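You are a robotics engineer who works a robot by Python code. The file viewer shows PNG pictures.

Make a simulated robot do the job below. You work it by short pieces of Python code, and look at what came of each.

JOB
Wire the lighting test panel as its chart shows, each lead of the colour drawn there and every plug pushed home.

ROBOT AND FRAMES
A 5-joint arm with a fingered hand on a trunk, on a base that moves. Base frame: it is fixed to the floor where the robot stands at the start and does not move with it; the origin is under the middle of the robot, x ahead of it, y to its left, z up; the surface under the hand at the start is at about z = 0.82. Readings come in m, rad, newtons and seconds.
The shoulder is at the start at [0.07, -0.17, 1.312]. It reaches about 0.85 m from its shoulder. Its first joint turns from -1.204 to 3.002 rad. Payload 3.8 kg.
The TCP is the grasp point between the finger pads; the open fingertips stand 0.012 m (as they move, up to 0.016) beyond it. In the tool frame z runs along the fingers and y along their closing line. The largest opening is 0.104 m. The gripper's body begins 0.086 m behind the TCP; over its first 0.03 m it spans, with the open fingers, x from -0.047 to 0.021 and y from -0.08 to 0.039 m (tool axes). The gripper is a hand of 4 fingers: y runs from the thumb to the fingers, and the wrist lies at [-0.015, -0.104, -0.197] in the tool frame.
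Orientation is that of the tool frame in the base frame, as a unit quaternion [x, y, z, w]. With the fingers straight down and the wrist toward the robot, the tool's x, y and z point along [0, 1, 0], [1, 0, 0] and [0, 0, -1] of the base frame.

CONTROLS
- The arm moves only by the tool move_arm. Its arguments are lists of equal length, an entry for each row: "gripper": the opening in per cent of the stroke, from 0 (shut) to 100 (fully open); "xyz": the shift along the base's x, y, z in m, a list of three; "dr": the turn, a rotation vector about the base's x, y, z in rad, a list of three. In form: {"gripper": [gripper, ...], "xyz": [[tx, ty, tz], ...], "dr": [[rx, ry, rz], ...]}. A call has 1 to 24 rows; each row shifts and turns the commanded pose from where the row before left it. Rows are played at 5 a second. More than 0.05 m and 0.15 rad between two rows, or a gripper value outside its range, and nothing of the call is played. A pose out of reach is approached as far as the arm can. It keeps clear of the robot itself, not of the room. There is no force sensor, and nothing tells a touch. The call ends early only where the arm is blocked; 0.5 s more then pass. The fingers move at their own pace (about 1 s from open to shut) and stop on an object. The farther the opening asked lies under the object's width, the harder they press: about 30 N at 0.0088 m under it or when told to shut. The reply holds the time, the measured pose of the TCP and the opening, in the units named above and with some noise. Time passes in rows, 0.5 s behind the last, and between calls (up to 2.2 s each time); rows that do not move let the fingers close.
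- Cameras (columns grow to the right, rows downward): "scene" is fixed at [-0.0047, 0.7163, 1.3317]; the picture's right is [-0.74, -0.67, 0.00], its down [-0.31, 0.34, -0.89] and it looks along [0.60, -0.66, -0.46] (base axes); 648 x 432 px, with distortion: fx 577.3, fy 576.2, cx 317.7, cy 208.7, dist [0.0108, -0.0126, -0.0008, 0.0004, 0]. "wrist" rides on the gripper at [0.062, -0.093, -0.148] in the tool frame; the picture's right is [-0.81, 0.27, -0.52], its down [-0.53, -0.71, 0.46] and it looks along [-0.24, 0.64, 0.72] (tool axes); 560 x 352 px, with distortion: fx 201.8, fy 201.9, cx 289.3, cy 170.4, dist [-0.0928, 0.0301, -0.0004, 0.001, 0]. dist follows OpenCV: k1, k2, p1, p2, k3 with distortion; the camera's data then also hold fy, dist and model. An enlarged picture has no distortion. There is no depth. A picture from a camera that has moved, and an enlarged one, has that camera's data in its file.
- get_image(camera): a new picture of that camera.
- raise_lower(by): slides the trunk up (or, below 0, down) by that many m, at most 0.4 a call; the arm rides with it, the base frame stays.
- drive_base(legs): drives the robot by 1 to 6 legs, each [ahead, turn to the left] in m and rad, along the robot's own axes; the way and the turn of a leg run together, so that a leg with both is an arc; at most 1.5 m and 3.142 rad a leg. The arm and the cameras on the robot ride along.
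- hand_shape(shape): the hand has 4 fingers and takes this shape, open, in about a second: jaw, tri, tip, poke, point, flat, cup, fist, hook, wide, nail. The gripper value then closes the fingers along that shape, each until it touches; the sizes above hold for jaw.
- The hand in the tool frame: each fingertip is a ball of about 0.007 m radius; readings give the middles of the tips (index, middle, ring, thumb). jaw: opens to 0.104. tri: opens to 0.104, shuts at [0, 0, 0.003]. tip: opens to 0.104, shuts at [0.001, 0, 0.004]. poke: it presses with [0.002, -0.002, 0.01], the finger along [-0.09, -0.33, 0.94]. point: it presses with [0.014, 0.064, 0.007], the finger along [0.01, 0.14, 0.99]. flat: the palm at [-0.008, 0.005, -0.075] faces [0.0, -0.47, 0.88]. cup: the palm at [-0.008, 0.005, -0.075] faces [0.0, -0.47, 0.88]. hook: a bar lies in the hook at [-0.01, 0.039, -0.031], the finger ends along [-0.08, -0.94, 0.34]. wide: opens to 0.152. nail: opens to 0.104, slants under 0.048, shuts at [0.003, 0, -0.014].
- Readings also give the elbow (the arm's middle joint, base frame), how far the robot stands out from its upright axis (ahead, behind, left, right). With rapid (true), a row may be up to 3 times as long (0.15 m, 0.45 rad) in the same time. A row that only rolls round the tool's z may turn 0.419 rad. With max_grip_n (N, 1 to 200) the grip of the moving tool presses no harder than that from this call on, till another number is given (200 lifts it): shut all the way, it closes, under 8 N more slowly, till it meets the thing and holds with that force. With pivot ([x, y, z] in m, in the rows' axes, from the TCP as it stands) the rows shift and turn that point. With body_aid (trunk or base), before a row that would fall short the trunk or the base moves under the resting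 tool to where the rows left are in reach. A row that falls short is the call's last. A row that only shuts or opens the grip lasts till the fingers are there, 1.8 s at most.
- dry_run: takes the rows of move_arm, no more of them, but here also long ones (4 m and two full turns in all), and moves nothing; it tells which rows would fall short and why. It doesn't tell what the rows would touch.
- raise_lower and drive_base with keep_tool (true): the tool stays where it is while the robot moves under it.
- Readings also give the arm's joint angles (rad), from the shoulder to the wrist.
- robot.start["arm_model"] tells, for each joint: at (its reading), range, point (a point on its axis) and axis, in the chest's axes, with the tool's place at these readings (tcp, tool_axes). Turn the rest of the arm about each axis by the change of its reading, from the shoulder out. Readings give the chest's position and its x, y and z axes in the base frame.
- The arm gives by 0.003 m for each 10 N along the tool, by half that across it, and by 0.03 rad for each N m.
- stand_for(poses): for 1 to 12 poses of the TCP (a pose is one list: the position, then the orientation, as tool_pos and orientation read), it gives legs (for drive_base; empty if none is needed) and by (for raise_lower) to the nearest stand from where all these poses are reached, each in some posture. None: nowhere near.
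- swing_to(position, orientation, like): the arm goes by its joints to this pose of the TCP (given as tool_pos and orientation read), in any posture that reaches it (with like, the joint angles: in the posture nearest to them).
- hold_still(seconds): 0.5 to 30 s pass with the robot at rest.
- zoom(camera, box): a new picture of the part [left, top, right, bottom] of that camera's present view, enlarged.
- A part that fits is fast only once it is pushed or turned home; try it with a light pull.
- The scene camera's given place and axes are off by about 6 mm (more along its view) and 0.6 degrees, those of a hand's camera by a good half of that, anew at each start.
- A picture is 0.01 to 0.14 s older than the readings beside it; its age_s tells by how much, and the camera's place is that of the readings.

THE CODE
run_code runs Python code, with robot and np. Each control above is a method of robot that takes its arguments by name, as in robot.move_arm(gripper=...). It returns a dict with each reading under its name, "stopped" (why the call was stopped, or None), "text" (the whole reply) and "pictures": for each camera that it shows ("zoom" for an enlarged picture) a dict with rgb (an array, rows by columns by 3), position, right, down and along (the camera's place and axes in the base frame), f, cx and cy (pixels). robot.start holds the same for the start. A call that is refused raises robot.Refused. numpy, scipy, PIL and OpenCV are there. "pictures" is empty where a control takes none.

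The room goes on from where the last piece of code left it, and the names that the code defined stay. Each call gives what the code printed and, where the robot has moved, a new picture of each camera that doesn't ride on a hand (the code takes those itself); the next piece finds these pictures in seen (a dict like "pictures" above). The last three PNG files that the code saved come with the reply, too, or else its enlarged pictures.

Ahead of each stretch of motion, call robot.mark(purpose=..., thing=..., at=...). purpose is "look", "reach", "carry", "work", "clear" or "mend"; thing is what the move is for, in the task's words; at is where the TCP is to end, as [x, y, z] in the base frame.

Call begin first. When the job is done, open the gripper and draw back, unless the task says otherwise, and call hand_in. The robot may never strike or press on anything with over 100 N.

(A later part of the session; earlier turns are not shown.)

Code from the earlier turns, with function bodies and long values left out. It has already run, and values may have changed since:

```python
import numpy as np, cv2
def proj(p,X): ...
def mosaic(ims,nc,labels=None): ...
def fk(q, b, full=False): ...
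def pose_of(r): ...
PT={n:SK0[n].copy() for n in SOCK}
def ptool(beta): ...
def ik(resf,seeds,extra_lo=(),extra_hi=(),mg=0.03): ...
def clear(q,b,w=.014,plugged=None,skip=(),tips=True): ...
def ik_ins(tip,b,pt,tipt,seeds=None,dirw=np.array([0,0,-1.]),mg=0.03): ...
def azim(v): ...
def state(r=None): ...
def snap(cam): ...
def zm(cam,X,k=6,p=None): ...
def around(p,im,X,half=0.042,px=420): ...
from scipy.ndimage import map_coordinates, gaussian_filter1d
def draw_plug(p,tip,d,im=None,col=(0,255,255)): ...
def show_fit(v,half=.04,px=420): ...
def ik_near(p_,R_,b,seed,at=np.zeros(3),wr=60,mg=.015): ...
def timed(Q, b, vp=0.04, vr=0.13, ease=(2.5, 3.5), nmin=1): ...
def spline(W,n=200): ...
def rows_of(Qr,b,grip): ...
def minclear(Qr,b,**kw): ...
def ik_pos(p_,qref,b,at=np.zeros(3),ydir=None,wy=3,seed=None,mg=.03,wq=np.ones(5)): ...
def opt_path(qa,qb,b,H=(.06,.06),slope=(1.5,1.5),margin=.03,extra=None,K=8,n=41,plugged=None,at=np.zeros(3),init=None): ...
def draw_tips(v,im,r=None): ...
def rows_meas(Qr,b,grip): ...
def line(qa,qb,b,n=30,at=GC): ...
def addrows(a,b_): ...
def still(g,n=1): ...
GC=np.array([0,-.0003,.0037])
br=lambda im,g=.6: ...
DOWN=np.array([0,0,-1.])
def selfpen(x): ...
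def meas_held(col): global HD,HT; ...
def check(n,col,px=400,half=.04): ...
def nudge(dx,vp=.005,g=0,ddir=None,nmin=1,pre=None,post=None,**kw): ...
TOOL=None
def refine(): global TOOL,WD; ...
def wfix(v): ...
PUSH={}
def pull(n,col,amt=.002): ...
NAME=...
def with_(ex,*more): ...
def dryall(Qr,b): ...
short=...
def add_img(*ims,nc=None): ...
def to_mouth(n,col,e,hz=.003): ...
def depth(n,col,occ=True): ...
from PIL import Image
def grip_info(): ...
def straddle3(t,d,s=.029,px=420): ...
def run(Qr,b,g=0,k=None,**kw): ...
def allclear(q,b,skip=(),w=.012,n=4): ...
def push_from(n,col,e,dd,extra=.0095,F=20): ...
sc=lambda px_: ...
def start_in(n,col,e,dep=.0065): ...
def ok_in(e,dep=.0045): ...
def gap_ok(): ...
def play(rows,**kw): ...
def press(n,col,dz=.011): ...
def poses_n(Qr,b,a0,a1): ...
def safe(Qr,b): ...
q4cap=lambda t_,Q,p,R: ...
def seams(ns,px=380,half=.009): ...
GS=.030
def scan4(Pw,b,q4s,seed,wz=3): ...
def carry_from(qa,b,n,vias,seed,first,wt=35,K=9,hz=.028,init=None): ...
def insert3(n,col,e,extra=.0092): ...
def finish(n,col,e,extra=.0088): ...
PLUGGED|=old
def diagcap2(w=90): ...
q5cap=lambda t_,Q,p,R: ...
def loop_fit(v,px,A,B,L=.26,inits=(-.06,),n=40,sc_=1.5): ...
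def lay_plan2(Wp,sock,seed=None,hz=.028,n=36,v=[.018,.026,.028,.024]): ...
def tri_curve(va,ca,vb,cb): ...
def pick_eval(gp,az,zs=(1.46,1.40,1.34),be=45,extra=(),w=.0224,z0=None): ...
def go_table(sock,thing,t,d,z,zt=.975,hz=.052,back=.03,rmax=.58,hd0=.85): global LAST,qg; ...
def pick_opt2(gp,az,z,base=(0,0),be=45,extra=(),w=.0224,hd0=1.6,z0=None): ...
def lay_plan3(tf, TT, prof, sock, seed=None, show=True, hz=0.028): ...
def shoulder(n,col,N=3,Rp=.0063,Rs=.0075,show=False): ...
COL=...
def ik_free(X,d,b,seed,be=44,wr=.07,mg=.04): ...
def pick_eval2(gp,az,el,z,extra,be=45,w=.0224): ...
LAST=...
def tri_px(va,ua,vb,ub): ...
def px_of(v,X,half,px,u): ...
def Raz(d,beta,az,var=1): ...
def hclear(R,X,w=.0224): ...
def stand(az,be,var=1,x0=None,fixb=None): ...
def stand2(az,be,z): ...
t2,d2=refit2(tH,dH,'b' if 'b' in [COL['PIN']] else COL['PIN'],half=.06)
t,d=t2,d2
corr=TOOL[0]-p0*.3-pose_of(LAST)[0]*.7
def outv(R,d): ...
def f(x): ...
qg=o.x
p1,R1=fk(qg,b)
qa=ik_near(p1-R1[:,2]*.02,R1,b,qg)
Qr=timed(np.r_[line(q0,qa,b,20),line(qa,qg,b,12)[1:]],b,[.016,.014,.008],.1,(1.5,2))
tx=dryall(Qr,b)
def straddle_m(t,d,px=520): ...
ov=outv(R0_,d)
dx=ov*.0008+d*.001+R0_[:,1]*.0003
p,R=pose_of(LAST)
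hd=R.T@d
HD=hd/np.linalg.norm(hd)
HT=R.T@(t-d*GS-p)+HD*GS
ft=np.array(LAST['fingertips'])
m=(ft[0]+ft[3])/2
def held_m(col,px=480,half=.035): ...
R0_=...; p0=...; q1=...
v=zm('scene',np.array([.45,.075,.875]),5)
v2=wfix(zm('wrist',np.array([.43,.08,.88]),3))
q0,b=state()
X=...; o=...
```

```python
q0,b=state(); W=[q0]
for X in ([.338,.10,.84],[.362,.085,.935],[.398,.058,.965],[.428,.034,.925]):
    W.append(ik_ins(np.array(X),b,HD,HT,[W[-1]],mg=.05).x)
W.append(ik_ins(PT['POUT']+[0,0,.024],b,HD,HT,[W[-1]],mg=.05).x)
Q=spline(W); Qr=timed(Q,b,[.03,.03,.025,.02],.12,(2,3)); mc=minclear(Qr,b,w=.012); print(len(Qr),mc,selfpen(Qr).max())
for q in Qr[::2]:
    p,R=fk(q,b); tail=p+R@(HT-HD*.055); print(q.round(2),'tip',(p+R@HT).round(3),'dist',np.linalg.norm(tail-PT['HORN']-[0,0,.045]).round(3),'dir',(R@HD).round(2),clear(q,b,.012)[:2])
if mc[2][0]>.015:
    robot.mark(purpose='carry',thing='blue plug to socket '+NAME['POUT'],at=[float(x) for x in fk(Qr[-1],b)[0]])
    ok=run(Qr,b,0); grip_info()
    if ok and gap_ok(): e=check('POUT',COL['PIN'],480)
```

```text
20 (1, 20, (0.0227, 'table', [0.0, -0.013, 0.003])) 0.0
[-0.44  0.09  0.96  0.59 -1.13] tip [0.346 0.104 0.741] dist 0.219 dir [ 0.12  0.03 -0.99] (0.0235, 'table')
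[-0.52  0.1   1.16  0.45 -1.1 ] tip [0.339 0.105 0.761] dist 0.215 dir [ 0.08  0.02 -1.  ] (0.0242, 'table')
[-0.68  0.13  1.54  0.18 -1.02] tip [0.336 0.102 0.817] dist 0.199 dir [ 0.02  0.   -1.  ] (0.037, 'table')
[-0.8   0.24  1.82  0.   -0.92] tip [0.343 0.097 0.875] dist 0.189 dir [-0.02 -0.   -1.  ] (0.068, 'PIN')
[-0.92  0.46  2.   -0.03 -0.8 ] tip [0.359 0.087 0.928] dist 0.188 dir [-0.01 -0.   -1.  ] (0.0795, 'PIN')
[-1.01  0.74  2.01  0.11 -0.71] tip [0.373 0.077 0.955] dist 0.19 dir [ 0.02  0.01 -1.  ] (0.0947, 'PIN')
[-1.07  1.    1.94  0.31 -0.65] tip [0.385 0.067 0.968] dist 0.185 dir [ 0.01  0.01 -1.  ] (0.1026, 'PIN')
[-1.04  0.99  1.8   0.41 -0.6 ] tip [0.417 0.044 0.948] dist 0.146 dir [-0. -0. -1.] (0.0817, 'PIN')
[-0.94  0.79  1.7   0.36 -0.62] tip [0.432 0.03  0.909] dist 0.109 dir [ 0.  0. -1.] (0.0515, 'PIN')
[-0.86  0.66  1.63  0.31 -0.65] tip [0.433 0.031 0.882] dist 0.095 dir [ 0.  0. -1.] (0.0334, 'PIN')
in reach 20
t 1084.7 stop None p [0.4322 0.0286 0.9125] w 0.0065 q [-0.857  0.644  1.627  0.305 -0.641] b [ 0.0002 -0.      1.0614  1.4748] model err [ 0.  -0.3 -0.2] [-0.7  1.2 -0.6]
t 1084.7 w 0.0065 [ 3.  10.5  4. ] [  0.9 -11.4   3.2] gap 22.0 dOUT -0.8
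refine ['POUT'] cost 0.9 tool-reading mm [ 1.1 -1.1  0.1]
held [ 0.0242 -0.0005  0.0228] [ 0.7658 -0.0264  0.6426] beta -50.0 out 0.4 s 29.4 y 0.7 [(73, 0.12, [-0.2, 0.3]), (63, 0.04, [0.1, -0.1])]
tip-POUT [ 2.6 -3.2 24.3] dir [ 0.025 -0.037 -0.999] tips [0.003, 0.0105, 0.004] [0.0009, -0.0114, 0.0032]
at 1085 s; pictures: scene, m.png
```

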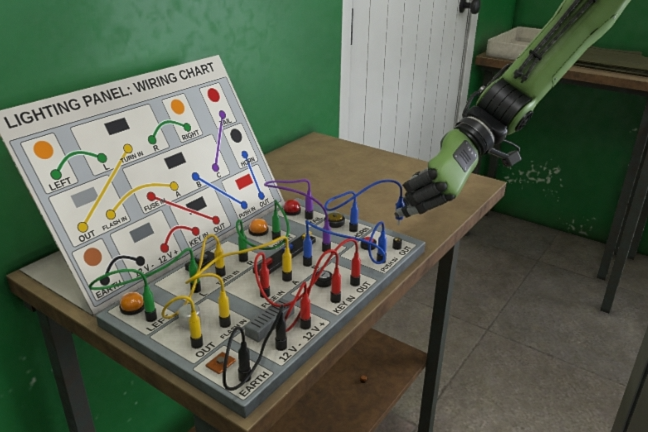

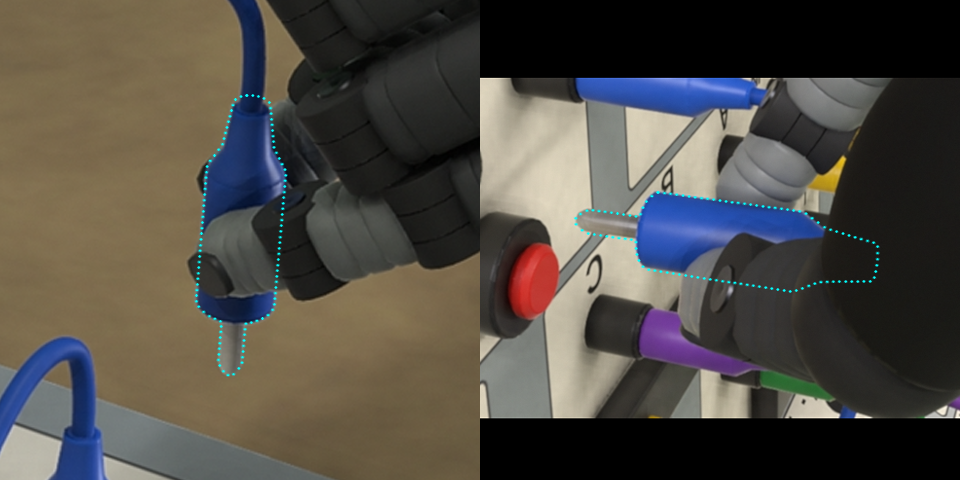

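```python
col=COL['PIN']; e=to_mouth('POUT',col,e,hz=.0035)
def mouthview(n,half=.012,px=520):
    V=[zm('scene',PT[n],6),wfix(zm('wrist',PT[n],6))]; ims=[]
    for v in V:
        im=br(v['rgb'],.7).copy(); a=np.linspace(0,2*np.pi,25)
        for X in [PT[n]+np.array([np.cos(x),np.sin(x),0])*.0075 for x in a]+[PT[n]+[0,0,z] for z in (0,.002,.004,.006,.008,.01,.012)]:
            u=proj(v,X[None])[0]; cv2.circle(im,(int(round(u[0]*16)),int(round(u[1]*16))),8,(255,0,255),-1,cv2.LINE_AA,4)
        ims.append(around(v,im,PT[n]+[0,0,.003],half,px))
    return mosaic(ims,2)
Image.fromarray(mosaic([np.array(Image.open('m.png')),mouthview('POUT')],1)).save('m.png')
```

```text
t 1085.8 stop None p [0.4304 0.0311 0.8913] w 0.0065 q [-0.794  0.553  1.543  0.332 -0.653] b [ 0.0002 -0.      1.0614  1.4748] model err [ 0.6 -0.6  0.1] [ 0.5 -1.6 -0.1]
refine [] cost 0.4 tool-reading mm [-0.8 -0.  -0.7]
held [ 0.0238 -0.0007  0.023 ] [ 0.7627 -0.0314  0.646 ] beta -49.7 out 0.7 s 29.2 y 0.7 [(74, 0.13, [-0.6, -0.5]), (60, 0.05, [-0.1, -0.3])]
tip-POUT [-0.6  1.2  3.2] dir [ 0.014 -0.011 -1.   ] tips [0.003, 0.0105, 0.004] [0.0009, -0.0114, 0.0032]
Traceback (most recent call last):
  File "code531", line 10, in <module>
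    Image.fromarray(mosaic([np.array(Image.open('m.png')),mouthview('POUT')],1)).save('m.png')
                                                          ~~~~~~~~~^^^^^^^^
  File "code531", line 7, in mouthview
    u=proj(v,X[None])[0]; cv2.circle(im,(int(round(u[0]*16)),int(round(u[1]*16))),8,(255,0,255),-1,cv2.LINE_AA,4)
                                                   ~^^^
IndexError: invalid index to scalar variable.
at 1086 s; pictures: scene, m.png
```

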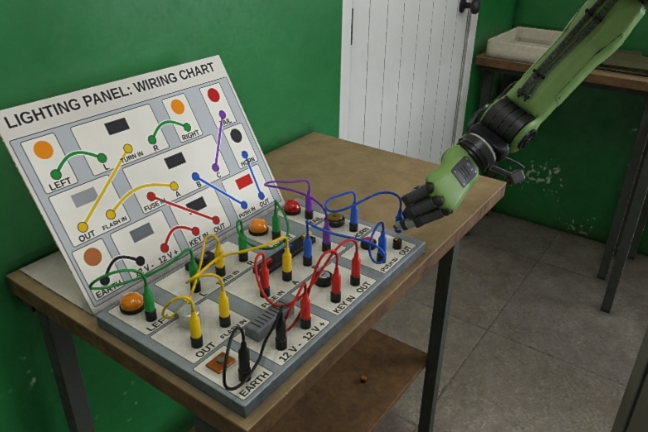

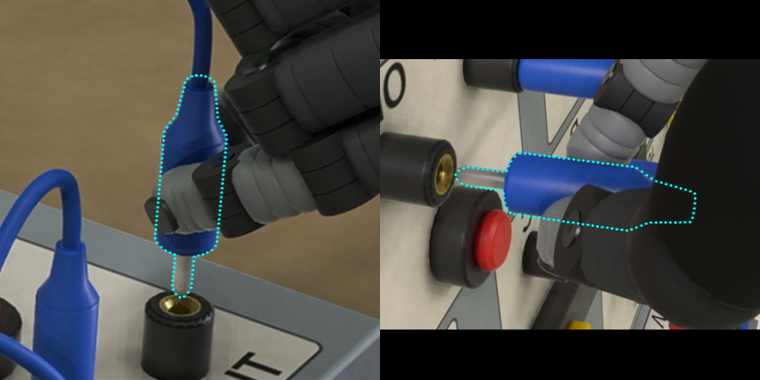

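```python
def mouthview(n,half=.011,px=640):
    V=[zm('scene',PT[n],6),wfix(zm('wrist',PT[n],6))]; ims=[]
    for v in V:
        im=br(v['rgb'],.7).copy(); a=np.linspace(0,2*np.pi,25)
        P=np.array([PT[n]+np.array([np.cos(x),np.sin(x),0])*.0075 for x in a]+[PT[n]+[0,0,z] for z in (0,.002,.004,.006,.008,.01,.012)])
        for u in proj(v,P): cv2.circle(im,(int(round(u[0]*16)),int(round(u[1]*16))),8,(255,0,255),-1,cv2.LINE_AA,4)
        ims.append(around(v,im,PT[n]+[0,0,.003],half,px)); print(v['position'].round(3),azim(PT[n]-v['position']))
    return mosaic(ims,2)
Image.fromarray(mouthview('POUT')).save('m.png')
```

```text
[-0.007  0.709  1.332] -57.03610863065475
[ 0.332 -0.126  0.938] 57.114427220020936
at 1086 s; pictures: m.png
```

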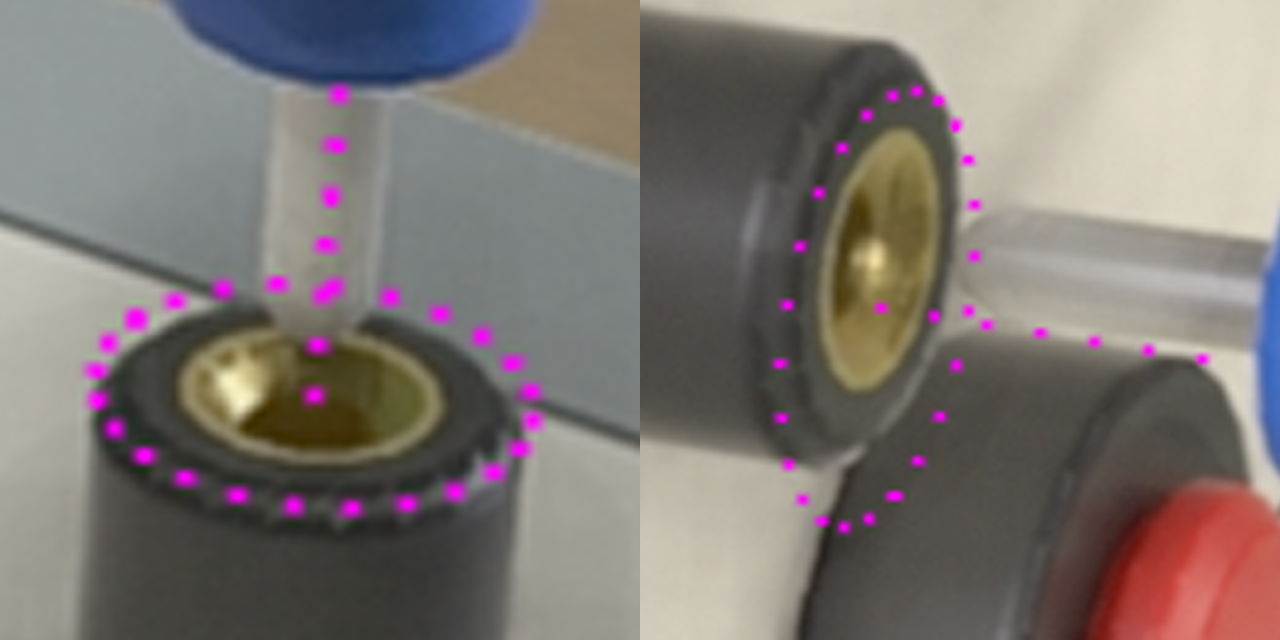

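```python
e=np.array([-.0005,.0008,.003]); e=start_in('POUT',col,e,dep=.0065)
Image.fromarray(mosaic([np.array(Image.open('m.png')),mouthview('POUT',px=380)],1)).save('m.png'); print(ok_in(e,.0036),gap_ok())
```

```text
t 1087.0 stop None p [0.4301 0.0301 0.8834] w 0.0065 q [-0.771  0.529  1.504  0.349 -0.653] b [-0.0003 -0.0008  1.0614  1.4758] model err [-0.1 -0.3 -0.5] [ 1.1 -0.7 -1.7]
t 1087.0 w 0.0065 [ 3.  10.5  4. ] [ -0.4 -10.3   2.6] gap 21.1 dOUT -1.3
refine [] cost 0.1 tool-reading mm [0.4 0.5 0.3]
held [ 0.0234 -0.0015  0.0228] [ 0.7672 -0.0742  0.6371] beta -50.3 out 0.9 s 29.5 y 0.6 [(71, 0.12, [-0.2, 0.0]), (43, 0.05, [0.0, -0.1])]
tip-POUT [ 0.   0.2 -3.8] dir [ 0.018 -0.044 -0.999] tips [0.003, 0.0105, 0.004] [-0.0004, -0.0103, 0.0026]
[-0.007  0.709  1.332] -57.03610863065475
[ 0.329 -0.124  0.931] 56.12780388662153
True True
at 1087 s; pictures: scene, m.png
```

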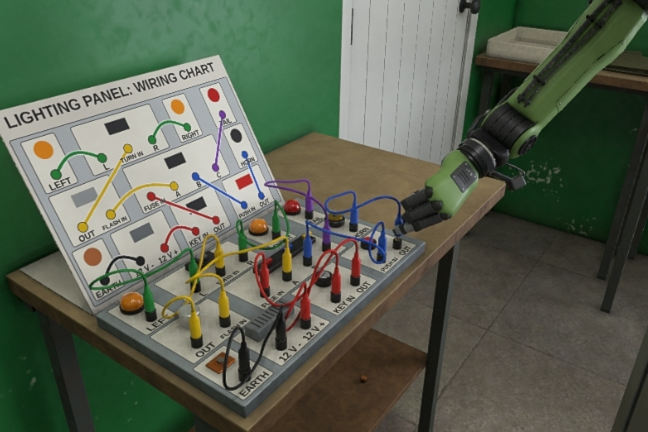

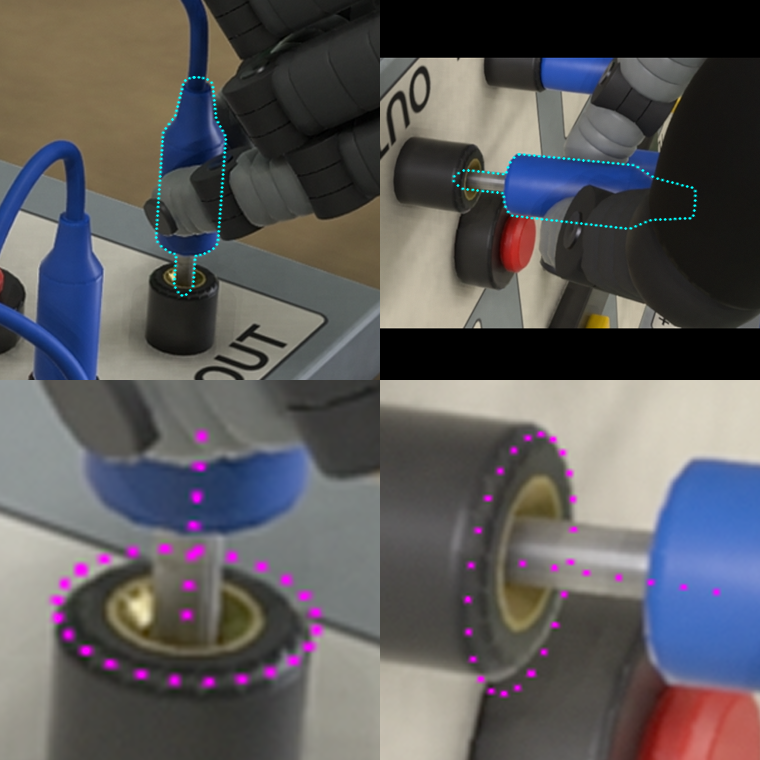

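```python
dp=push_from('POUT',col,e,TOOL[1]@HD,extra=.008); add_img(seams(['POUT'],380),mouthview('POUT',px=380))
```

```text
t 1088.6 stop None p [0.4272 0.032  0.8669] w 0.0064 q [-0.723  0.473  1.424  0.389 -0.679] b [-0.0032 -0.0034  1.0611  1.4752] model err [1.9 2.6 0.2] [ 1.7 -2.8  2.3]
POUT depth mm 16.08 lean [-0.033 -0.032] [(72, 0.13, [-0.0, -0.0])]
hand moved 16.7 of 17.6
t 1088.6 w 0.0064 [ 1.4 10.2  4. ] [ -8.1 -10.1   2. ] gap 22.5 dOUT -5.0
[-0.007  0.709  1.332] -57.03610863065475
[ 0.32  -0.12   0.912] 53.07894356384877
at 1089 s; pictures: scene, m.png
```

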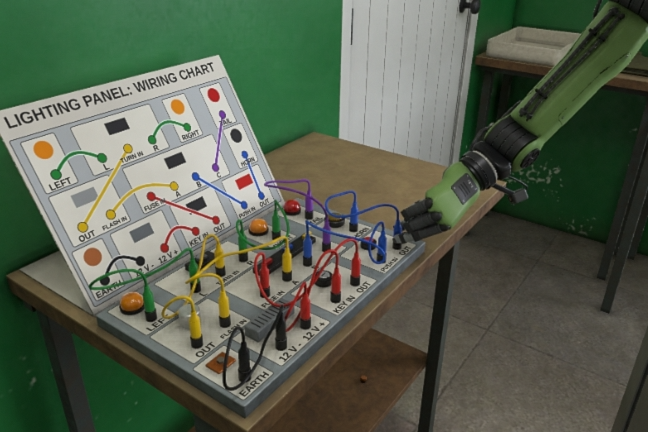

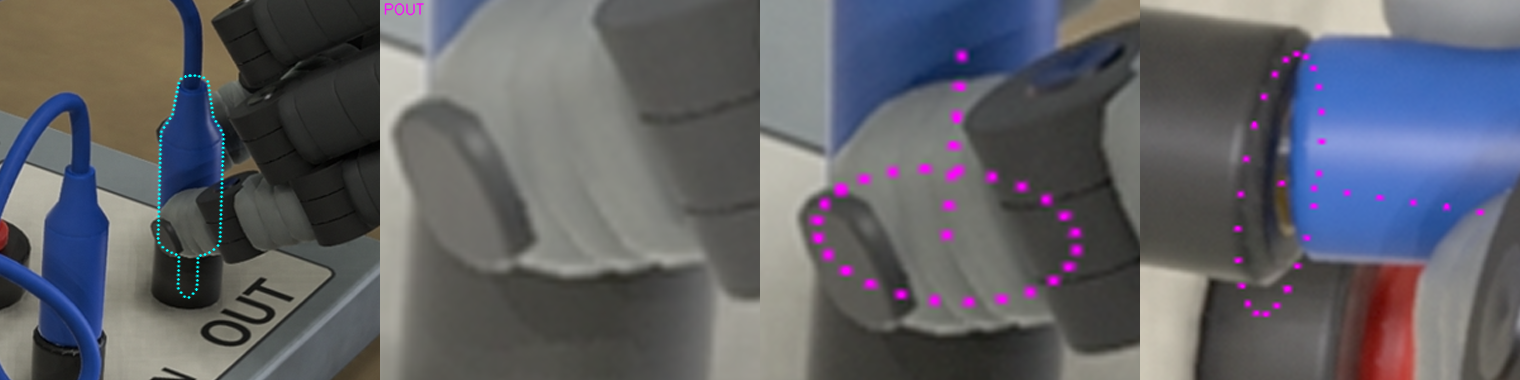

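```python
w=refine(); v=wfix(zm('wrist',PT['POUT']+[0,0,.012],6,w)); v1=wfix(zm('wrist',PT['POUT']+[0,0,.012],3,w)); vs=zm('scene',PT['POUT']+[0,0,.02],6)
print(v['position']-PT['POUT'])
Image.fromarray(mosaic([around(v,br(v['rgb'],.6),PT['POUT'],.011,600),around(v1,br(v1['rgb'],.7),PT['POUT']+[0,0,.014],.035,600),around(vs,br(vs['rgb'],.7),PT['POUT']+[0,0,.016],.035,600)],3)).save('m.png')
print(PUSH['POUT'],{k:round(x*1000,1) for k,x in PUSH.items()})
```

```text
refine [] cost 0.2 tool-reading mm [0.1 0.1 0.9]
[-0.1133 -0.1508  0.0568]
0.0009446488949008958 {'LEFT': np.float64(7.2), 'TURN': np.float64(6.6), 'FOUT': np.float64(6.3), 'R': np.float64(9.3), 'RIGHT': np.float64(6.0), 'VM': np.float64(6.2), 'EARTH': np.float64(3.8), 'VP': 6.4, 'KIN': np.float64(4.1), 'FUSE': 9.2, 'KOUT': np.float64(4.1), 'A': np.float64(8.2), 'FLASH': np.float64(6.5), 'PIN': np.float64(7.7), 'B': np.float64(5.9), 'TAIL': np.float64(8.9), 'C': np.float64(6.4), 'HORN': np.float64(8.2), 'POUT': np.float64(0.9)}
at 1089 s; pictures: m.png
```

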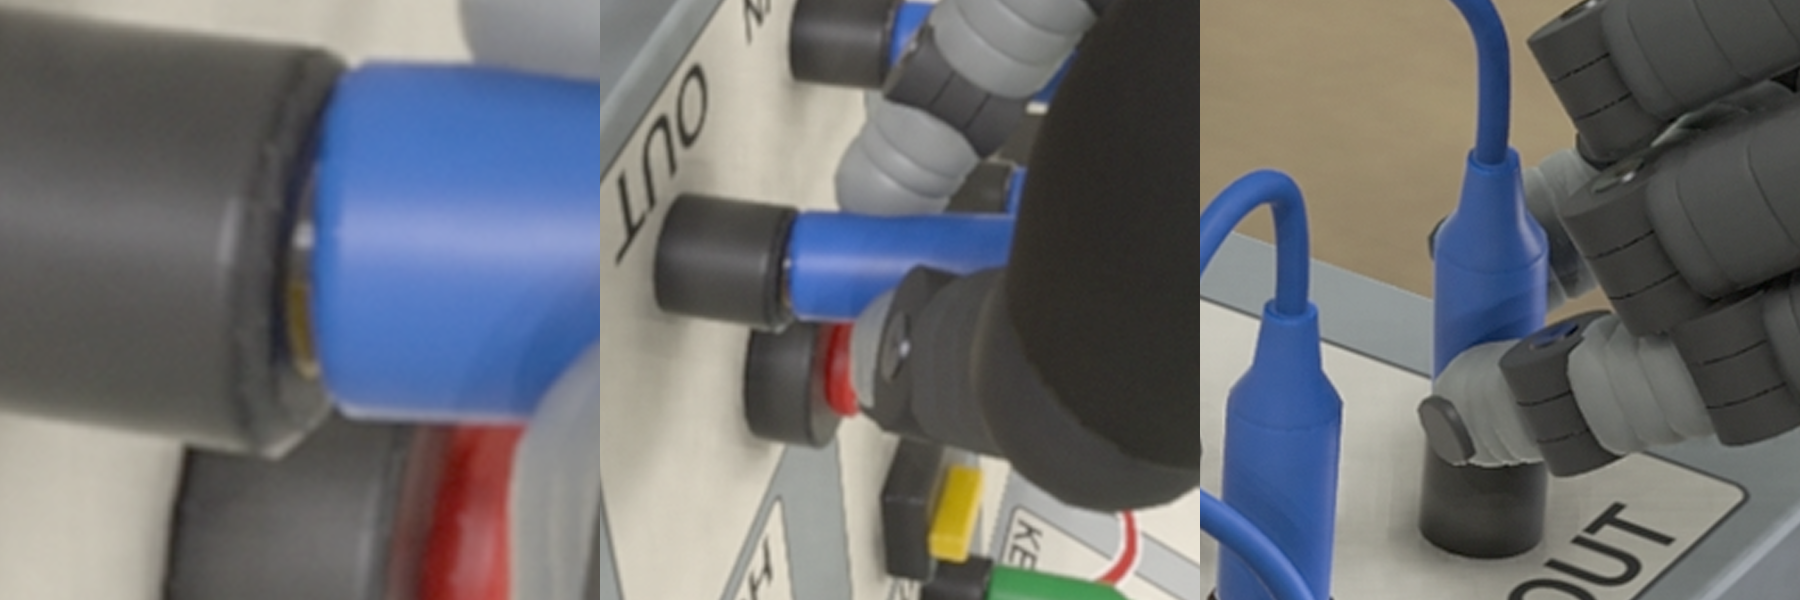

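```python
PLUGGED.add('POUT') if isinstance(PLUGGED,set) else PLUGGED.append('POUT')
q0,b=state(); p0,R0_=fk(q0,b); hdp=ptool(np.radians(46)); htp=GC+hdp*.0315+np.cross([0,1.,0],hdp)*.001
o=ik_ins(PT['POUT']-[0,0,.012],b,hdp,htp,[np.array([-.6,.5,1.3,.5,1.5])],mg=.05); qg=o.x; pg,Rg=fk(qg,b); print(round(o.cost,2),qg.round(2),azim(Rg[:,2]),allclear(qg,b,['POUT'],.0224,3),selfpen(qg))
qr=ik_pos(p0-R0_[:,2]*.035+[0,0,.006],q0,b); qh=ik_near(pg-Rg[:,2]*.04,Rg,b,qg)
Q=opt_path(qr,qh,b,H=(.0,.0),slope=(0,0),margin=.03,extra=with_(short,lambda t,Q,p,R:selfpen(Q)*60)); Q=np.r_[line(q0,qr,b,40),Q[1:]]; Q=gaussian_filter1d(Q,6,axis=0,mode='nearest'); Q[0]=q0; Q[-1]=qh
Qr=timed(Q,b,[.015,.04,.04,.04,.04,.04],.14,(2,3)); print(len(Qr),minclear(Qr[3:],b,w=.0224))
for q in Qr[::2]:
    p,R,pts=fk(q,b,True); print(q.round(2),p.round(3),'wrist',pts[4].round(2),clear(q,b,.0224))
print(safe(Qr,b) is not None)
v=zm('scene',np.array([.46,.03,.89]),5); Image.fromarray(mosaic([br(v['rgb'],.7),snap('wrist')['rgb']],2)).save('m.png')
```

```text
0.0 [-0.69  0.59  1.29  0.39  1.59] 111.58755769635073 [(0.0169, 'button', [0.001, 0.018, 0.004]), (0.027, 'panel', [0.0, -0.018, 0.003]), (0.0343, 'PIN', [0.001, 0.018, 0.004])] 0.0
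21 (17, 18, (0.0232, 'POUT', [0.001, 0.018, 0.004]))
[-0.72  0.47  1.42  0.39 -0.68] [0.425 0.029 0.867] wrist [ 0.35 -0.08  0.97] (0.0024, 'POUT', [0.0, -0.018, 0.003])
[-0.78  0.49  1.47  0.43 -0.68] [0.414 0.024 0.88 ] wrist [ 0.35 -0.09  0.98] (0.0091, 'POUT', [0.0, -0.018, 0.003])
[-0.86  0.56  1.51  0.49 -0.46] [0.398 0.009 0.896] wrist [ 0.35 -0.11  1.  ] (0.0296, 'POUT', [0.001, 0.018, 0.004])
[-0.88  0.62  1.5   0.52 -0.13] [ 0.398 -0.003  0.898] wrist [ 0.36 -0.13  1.01] (0.0317, 'POUT', [0.001, 0.018, 0.004])
[-0.89  0.68  1.48  0.53  0.2 ] [ 0.403 -0.014  0.899] wrist [ 0.38 -0.14  1.01] (0.0308, 'POUT', [0.001, 0.018, 0.004])
[-0.88  0.73  1.44  0.54  0.52] [ 0.412 -0.021  0.901] wrist [ 0.4  -0.14  1.02] (0.0298, 'POUT', [0.001, 0.018, 0.004])
[-0.87  0.76  1.41  0.53  0.83] [ 0.422 -0.024  0.903] wrist [ 0.42 -0.15  1.02] (0.0295, 'POUT', [0.001, 0.018, 0.004])
[-0.85  0.77  1.38  0.51  1.12] [ 0.432 -0.022  0.904] wrist [ 0.43 -0.15  1.02] (0.0291, 'POUT', [0.001, 0.018, 0.004])
[-0.82  0.75  1.35  0.49  1.39] [ 0.44  -0.014  0.904] wrist [ 0.44 -0.15  1.01] (0.0268, 'POUT', [0.001, 0.018, 0.004])
[-0.79  0.73  1.33  0.47  1.63] [ 0.444 -0.003  0.905] wrist [ 0.44 -0.14  1.  ] (0.024, 'POUT', [0.001, 0.018, 0.004])
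[-0.78  0.72  1.32  0.46  1.71] [0.445 0.001 0.905] wrist [ 0.44 -0.14  1.  ] (0.0232, 'POUT', [0.001, 0.018, 0.004])
in reach with normal offset 1 [3] 3
True
at 1089 s; pictures: scene, m.png
```

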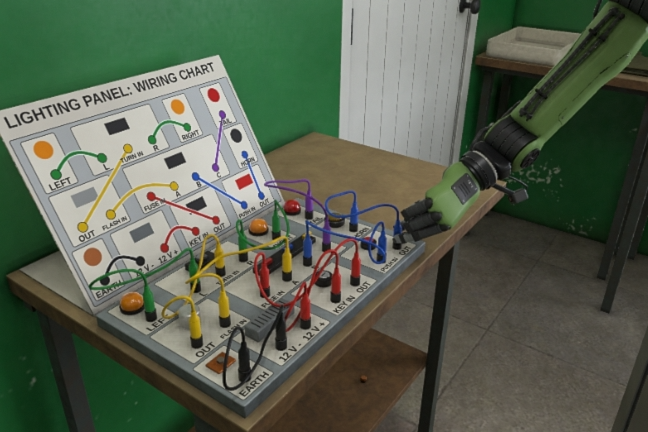

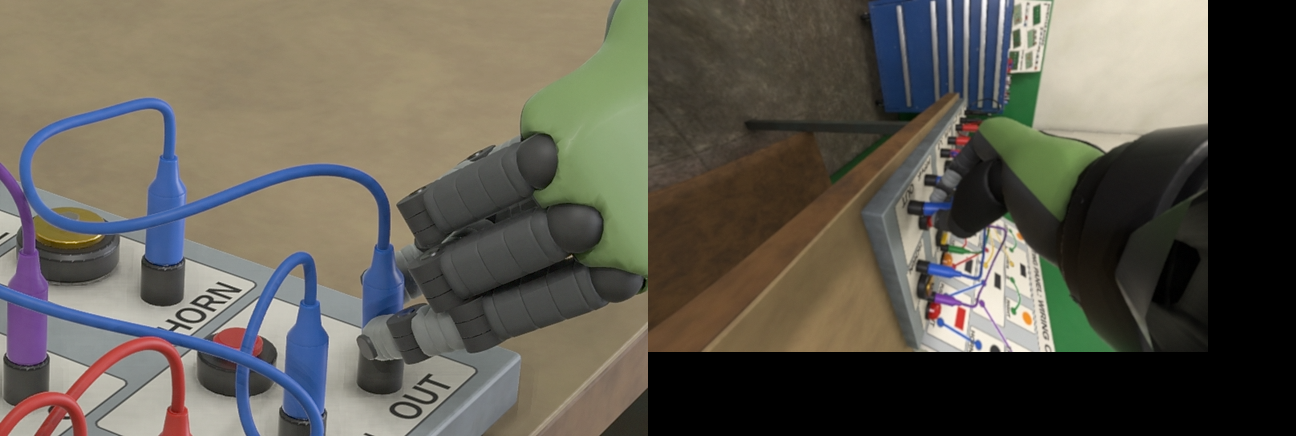

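```python
robot.mark(purpose='mend',thing='regrip to press the blue plug home in '+NAME['POUT'],at=[float(x) for x in pg])
play(still(21)); grip_info(); q0,b=state(); p0,R0_=fk(q0,b)
qg=ik_ins(PT['POUT']-[0,0,.012],b,hdp,htp,[qg],mg=.05).x; pg,Rg=fk(qg,b)
qr=ik_pos(p0-R0_[:,2]*.035+[0,0,.006],q0,b); qh=ik_near(pg-Rg[:,2]*.035,Rg,b,qg)
Q=opt_path(qr,qh,b,H=(.0,.0),slope=(0,0),margin=.03,extra=with_(short,lambda t,Q,p,R:selfpen(Q)*60)); Q=np.r_[line(q0,qr,b,40),Q[1:]]; Q=gaussian_filter1d(Q,6,axis=0,mode='nearest'); Q[0]=q0; Q[-1]=qh
Qr=timed(Q,b,[.015,.04,.04,.04,.04,.04],.13,(2,3)); mc=minclear(Qr[3:],b,w=.0224); print(len(Qr),mc)
if mc[2][0]>.014: print(run(Qr,b,21))
OUT=np.array([.67,0,.74]); v,dp=depth('POUT',col); print(shoulder('POUT',col))
Image.fromarray(mosaic([show_fit(v,.04,420),seams(['POUT'],420),mouthview('POUT',.02,420)[:,420:]],3)).save('m.png')
```

```text
t 1090.1 stop None p [0.43   0.0283 0.8643] w 0.0221 q [-0.723  0.475  1.421  0.38  -0.675] b [-0.     -0.0005  1.0613  1.4752] model err [ 0.5 -1.4 -0.3] [0.7 0.1 0.2]
t 1090.1 w 0.0221 [ 0.6 17.6  3.5] [ -0.2 -18.9   2.7] gap 36.5 dOUT 0.0
23 (19, 20, (0.0198, 'POUT', [0.001, 0.018, 0.004]))
in reach 23
t 1094.8 stop None p [0.4439 0.0063 0.9004] w 0.0223 q [-0.768  0.7    1.323  0.461  1.691] b [ 0.0001 -0.0004  1.0614  1.4752] model err [-0.2 -0.6 -1.3] [ 0.2 -1.3 -0.7]
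True
POUT depth mm 12.95 lean [ 0.004 -0.035] [(124, 0.08, [-0.0, -0.0])]
(np.float64(15.52), np.float64(0.55), np.float64(-14.98), 10.0)
[-0.007  0.709  1.332] -57.03610863065475
[ 0.391 -0.094  1.054] 71.41413497583974
at 1095 s; pictures: scene, m.png
```

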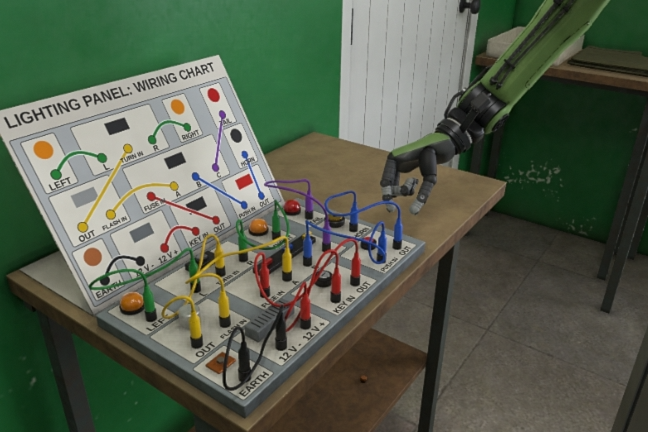

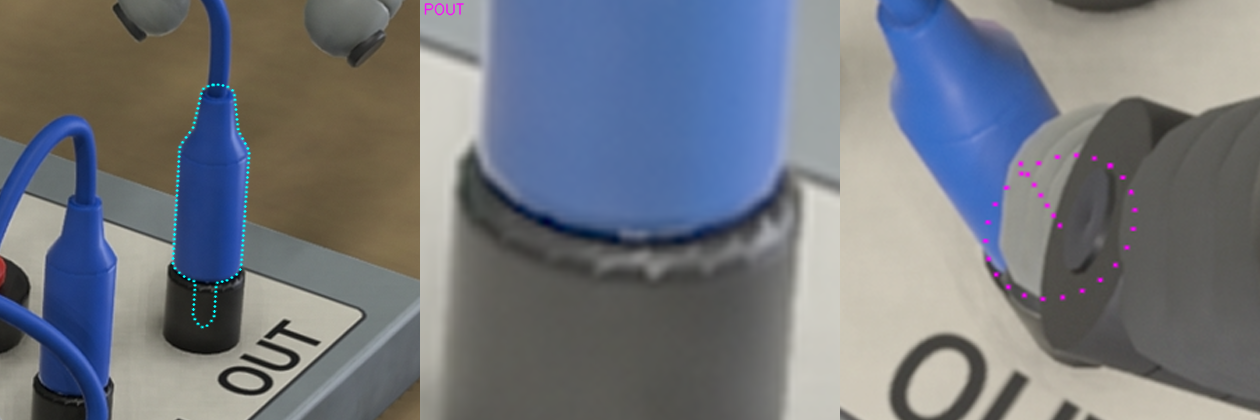

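```python
t=PT['POUT']+np.array([0,-.0002,-.0129]); d=np.array([.004,-.03,-1.]); d/=np.linalg.norm(d)
refine(); q0,b=state(); p0,R0_=fk(q0,b); corr=TOOL[0]-p0*.3-pose_of(LAST)[0]*.7; print(corr)
qg=ik_ins(t-corr*.6,b,hdp,htp,[qg],dirw=d*.5+DOWN*.5,mg=.05).x; pg,Rg=fk(qg,b); qa=ik_near(pg-Rg[:,2]*.016,Rg,b,qg)
Qr=timed(np.r_[line(q0,qa,b,14),line(qa,qg,b,12)[1:]],b,[.014,.012,.008],.1,(1.5,2)); tx=dryall(Qr,b); print(tx,len(Qr),[clear(q,b,.0224)[:2] for q in Qr[-4:]])
if 'every row' in tx:
    play(rows_meas(Qr,b,21)); c=straddle3(t,d,.0315,520)
```

```text
refine [] cost 0.1 tool-reading mm [ 0.1  0.3 -0.1]
[ 0.      0.0001 -0.0005]
every row is in reach 6 [(0.0087, 'POUT'), (0.0043, 'POUT'), (0.0031, 'POUT'), (0.0029, 'POUT')]
t 1096.1 stop None p [0.4342 0.0264 0.8764] w 0.0223 q [-0.698  0.597  1.307  0.382  1.585] b [-0.     -0.0003  1.0614  1.4752] model err [-0.7 -1.8 -0.4] [-0.1 -0.3  1.2]
refine [] cost 0.1 tool-reading mm [0.3 0.2 0.3]
plug - GC: along 0.6 y 0.8 out 2.7 dir in tool [-0.73  -0.005  0.683] w 0.0223 [[0.0006, 0.0176, 0.0035], [-0.0002, -0.0189, 0.0027]]
at 1096 s; pictures: scene, m.png
```

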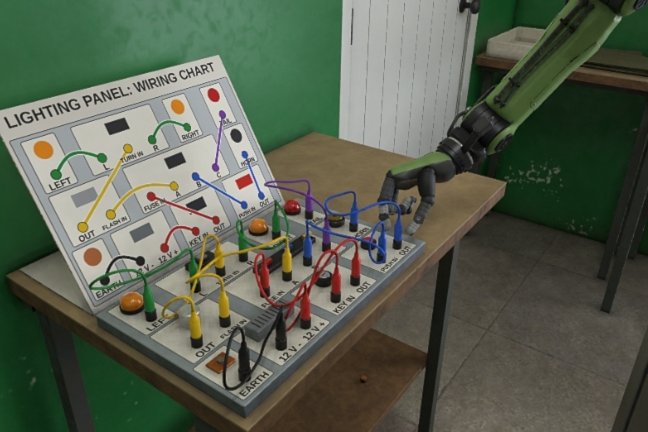

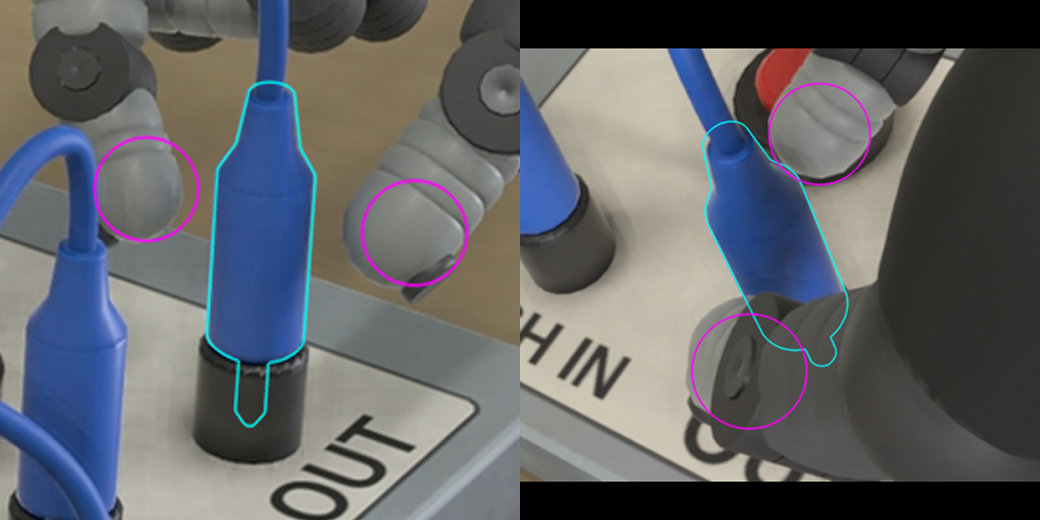

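```python
q0,b=state(); p0,R0_=fk(q0,b); ov=outv(R0_,d); q1=ik_near(p0+ov*.0007,R0_,b,q0)
play(addrows(rows_of(np.array([q0,q1]),b,21),still(0,6)),max_grip_n=20); grip_info()
p,R=pose_of(LAST); hd=R.T@d; hd[1]=0; HD=hd/np.linalg.norm(hd); HT=GC+HD*.032
v,dp=depth('POUT',col); ims=[show_fit(v,.04,400)]
if gap_ok():
    dp=press('POUT',col,dz=.010); print(shoulder('POUT',col)); ims+=[seams(['POUT'],400),mouthview('POUT',.03,400)[:,400:]]
Image.fromarray(mosaic(ims,3)).save('m.png')
```

```text
t 1098.5 stop None p [0.4343 0.0283 0.8761] w 0.0091 q [-0.698  0.595  1.309  0.379  1.583] b [ 0.0004 -0.0004  1.0613  1.4752] model err [-0.3 -0.2 -0.4] [ 0.7 -0.3  1.9]
t 1098.5 w 0.0091 [1.2 8.7 4.1] [ -0.1 -11.8   1.8] gap 20.7 dOUT 2.6
POUT depth mm 12.87 lean [ 0.03  -0.015] [(87, 0.12, [0.0, -0.0])]
t 1099.6 stop None p [0.4355 0.0285 0.8727] w 0.0097 q [-0.677  0.579  1.278  0.394  1.576] b [-0.0028 -0.0021  1.0611  1.4753] model err [2.3 0.2 1. ] [ 2.2 -2.7  2.6]
POUT depth mm 13.56 lean [-0.004 -0.046] [(91, 0.15, [-0.0, -0.0])]
t 1099.6 w 0.0097 [1.2 8.7 4.1] [  3.5 -11.7   2.4] gap 20.6 dOUT -0.3
(np.float64(14.97), np.float64(-0.0), np.float64(-14.98), 9.6)
[-0.007  0.709  1.332] -57.03610863065475
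[ 0.368 -0.066  1.024] 56.23582886091858
at 1100 s; pictures: scene, m.png
```

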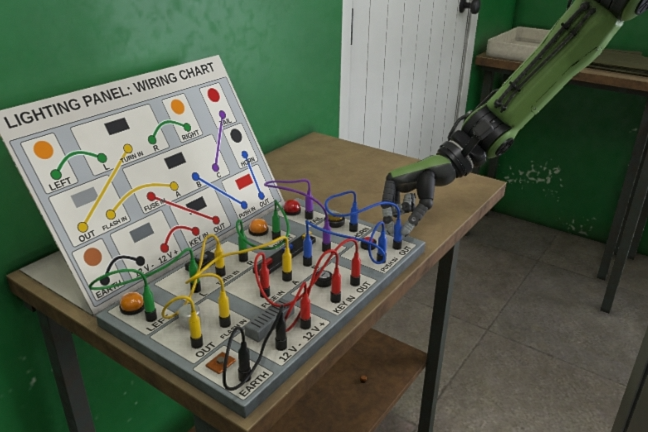

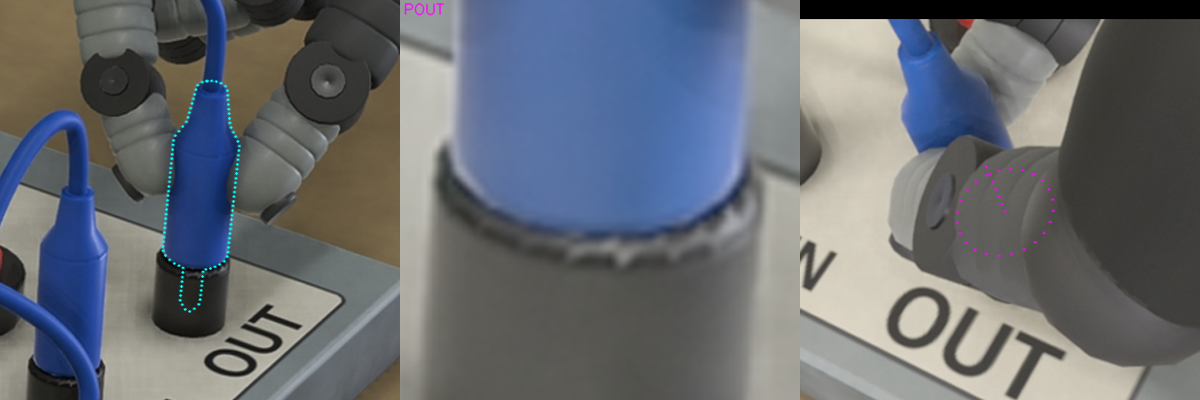

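```python
PUSH['POUT']=.0066; dp=pull('POUT',col); grip_info(); print(shoulder('POUT',col)); add_img(seams(['POUT'],420))
```

```text
t 1101.2 stop None p [0.4356 0.0272 0.8766] w 0.0083 q [-0.702  0.599  1.314  0.375  1.583] b [0.0013 0.0003 1.0616 1.4751] model err [ 0.  -1.2 -0.4] [ 1.1  3.  -1.6]
POUT depth mm 12.98 lean [ 0.033 -0.007] [(94, 0.12, [0.0, 0.0])]
t 1101.2 w 0.0083 [1.2 8.7 4.1] [  0.3 -12.5   1.6] gap 21.4 dOUT 2.5
(np.float64(15.55), np.float64(0.57), np.float64(-14.98), 9.6)
at 1101 s; pictures: scene, m.png
```

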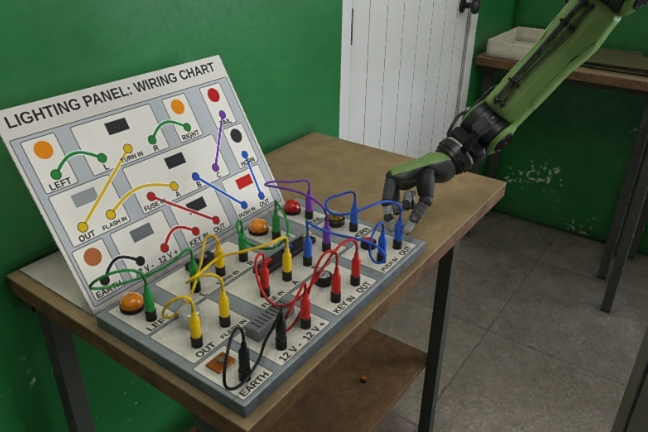

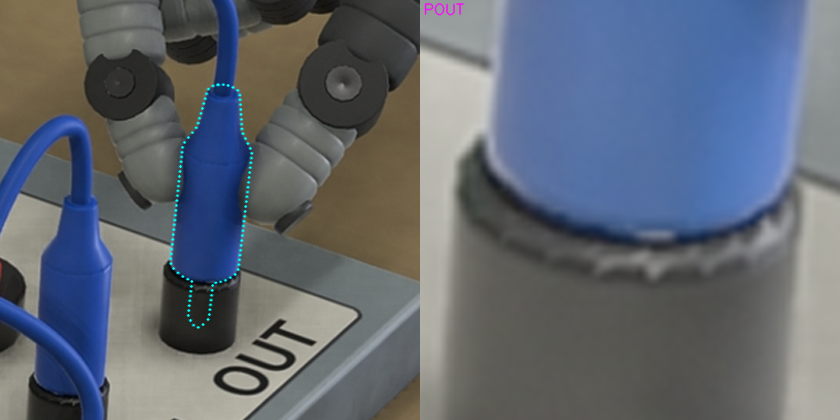

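```python
z0=LAST['tool_pos'][2]; nudge(np.array([0,0,.003]),vp=.005); v,dp=depth('POUT',col); grip_info(); print('hand rose',(LAST['tool_pos'][2]-z0)*1000,shoulder('POUT',col))
Image.fromarray(mosaic([show_fit(v,.04,420),seams(['POUT'],420)],2)).save('m.png')
```

```text
t 1102.1 stop None p [0.4354 0.0285 0.8809] w 0.0083 q [-0.71   0.609  1.33   0.372  1.588] b [ 0.0004 -0.0012  1.0613  1.475 ] model err [ 0.7  0.4 -0.1] [-1.8  0.5 -0.8]
POUT depth mm 7.73 lean [ 0.033 -0.023] [(92, 0.13, [0.0, 0.0])]
t 1102.1 w 0.0083 [1.2 8.7 4.1] [  1.2 -12.5   1.9] gap 21.3 dOUT 1.6
hand rose 4.2999999999999705 (np.float64(15.9), np.float64(0.93), np.float64(-14.98), 9.6)
at 1102 s; pictures: scene, m.png
```

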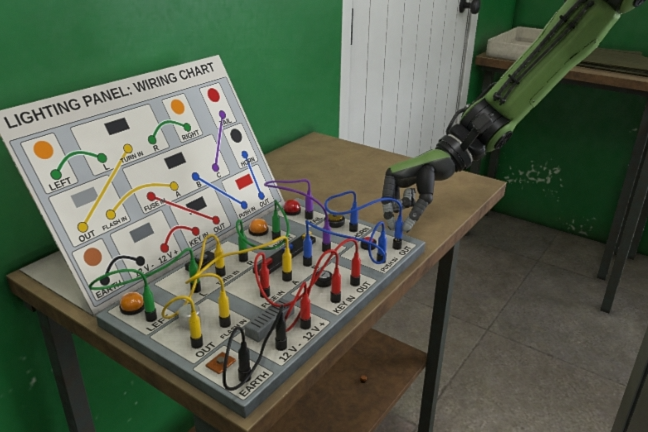

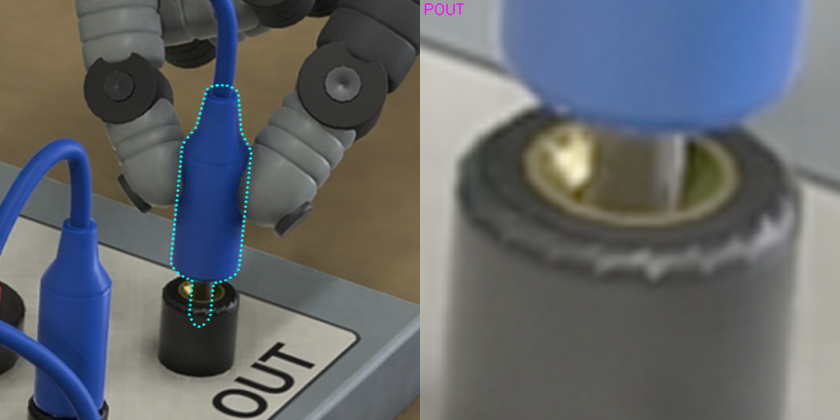

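```python
robot.mark(purpose='mend',thing='blue plug freed by the pull, lifted clear of '+NAME['POUT'],at=[float(x) for x in np.array(LAST['tool_pos'])+[0,0,.013]])
refine(); p,R=TOOL; dd=np.array([.033,-.023,-1]); dd/=np.linalg.norm(dd); HD=R.T@dd; HT=R.T@(PT['POUT']+[0,0,-.0077]-p)
nudge(np.array([0,0,.013]),vp=.006); grip_info(); e=check('POUT',col,380)
Image.fromarray(mosaic([np.array(Image.open('m.png')),mouthview('POUT',.014,380)],2)).save('m.png')
```

```text
refine [] cost 0.2 tool-reading mm [-0.1 -0.6  0.6]
t 1103.3 stop None p [0.4349 0.0274 0.8958] w 0.0083 q [-0.745  0.654  1.381  0.365  1.611] b [ 0.0001 -0.0011  1.0614  1.4749] model err [-0.3 -0.5  1. ] [-0.8  2.8 -0.4]
t 1103.3 w 0.0083 [1.2 8.7 4.1] [  3.7 -13.3   3.2] gap 22.2 dOUT -1.0
refine [] cost 0.4 tool-reading mm [ 0.2 -0.2 -1.3]
held [-0.0207 -0.0046  0.025 ] [-0.7378 -0.1008  0.6675] beta 47.9 out 0.3 s 31.6 y 0.9 [(96, 0.12, [-0.8, 0.2]), (56, 0.28, [0.0, -0.1])]
tip-POUT [-3.3 -2.4  7.2] dir [-0.079 -0.086 -0.993] tips [0.0012, 0.0087, 0.0041] [0.0037, -0.0133, 0.0032]
[-0.007  0.709  1.332] -57.03610863065475
[ 0.375 -0.071  1.047] 60.44363575326588
at 1104 s; pictures: scene, m.png
```

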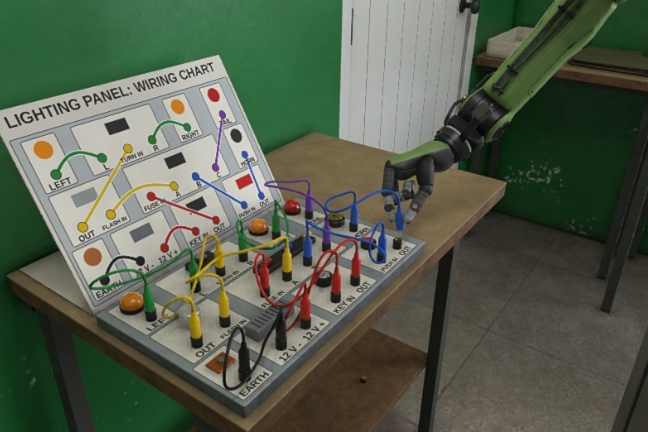

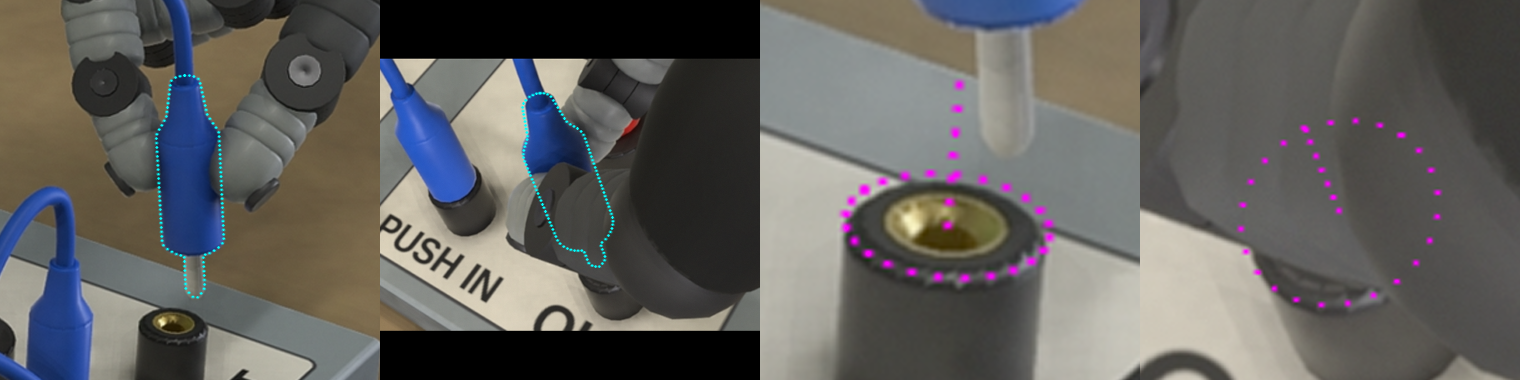

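```python
e=to_mouth('POUT',col,e,hz=.0035)
def sockview(ns,X,half=.04,px=700,k=5):
    v=wfix(zm('wrist',X,k)); im=br(v['rgb'],.7).copy(); a=np.linspace(0,2*np.pi,37)
    for n in ns:
        P=np.array([PT[n]+np.array([np.cos(x),np.sin(x),0])*.0075+[0,0,z] for x in a for z in (0,-.015)])
        for u in proj(v,P): cv2.circle(im,(int(round(u[0]*16)),int(round(u[1]*16))),10,(255,0,255),-1,cv2.LINE_AA,4)
    return v,around(v,im,X,half,px)
vv,im=sockview(['PIN','POUT'],(PT['PIN']+PT['POUT'])/2,px=800)
Image.fromarray(mosaic([mosaic([np.array(Image.open('m.png')),mouthview('POUT',.014,380)],1),im],2)).save('m.png')
```

```text
t 1104.8 stop None p [0.4366 0.0266 0.8904] w 0.008 q [-0.693  0.611  1.255  0.538  1.524] b [ 0.0002 -0.0011  1.0614  1.4749] model err [ 1.3 -0.2  0.4] [ 1.4 -1.5  0.7]
refine [] cost 0.3 tool-reading mm [-0.6  1.   0.4]
held [-0.0219 -0.0043  0.0248] [-0.7497 -0.0865  0.6561] beta 48.8 out 0.6 s 32.6 y 0.8 [(100, 0.09, [-0.4, 0.4]), (58, 0.38, [0.1, -0.2])]
tip-POUT [ 0.4 -0.5  2.4] dir [ 0.014 -0.019 -1.   ] tips [0.0012, 0.0087, 0.0041] [0.0032, -0.0132, 0.0018]
[-0.007  0.709  1.332] -57.03610863065475
[ 0.37  -0.084  1.031] 61.33983717373581
at 1105 s; pictures: scene, m.png
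```

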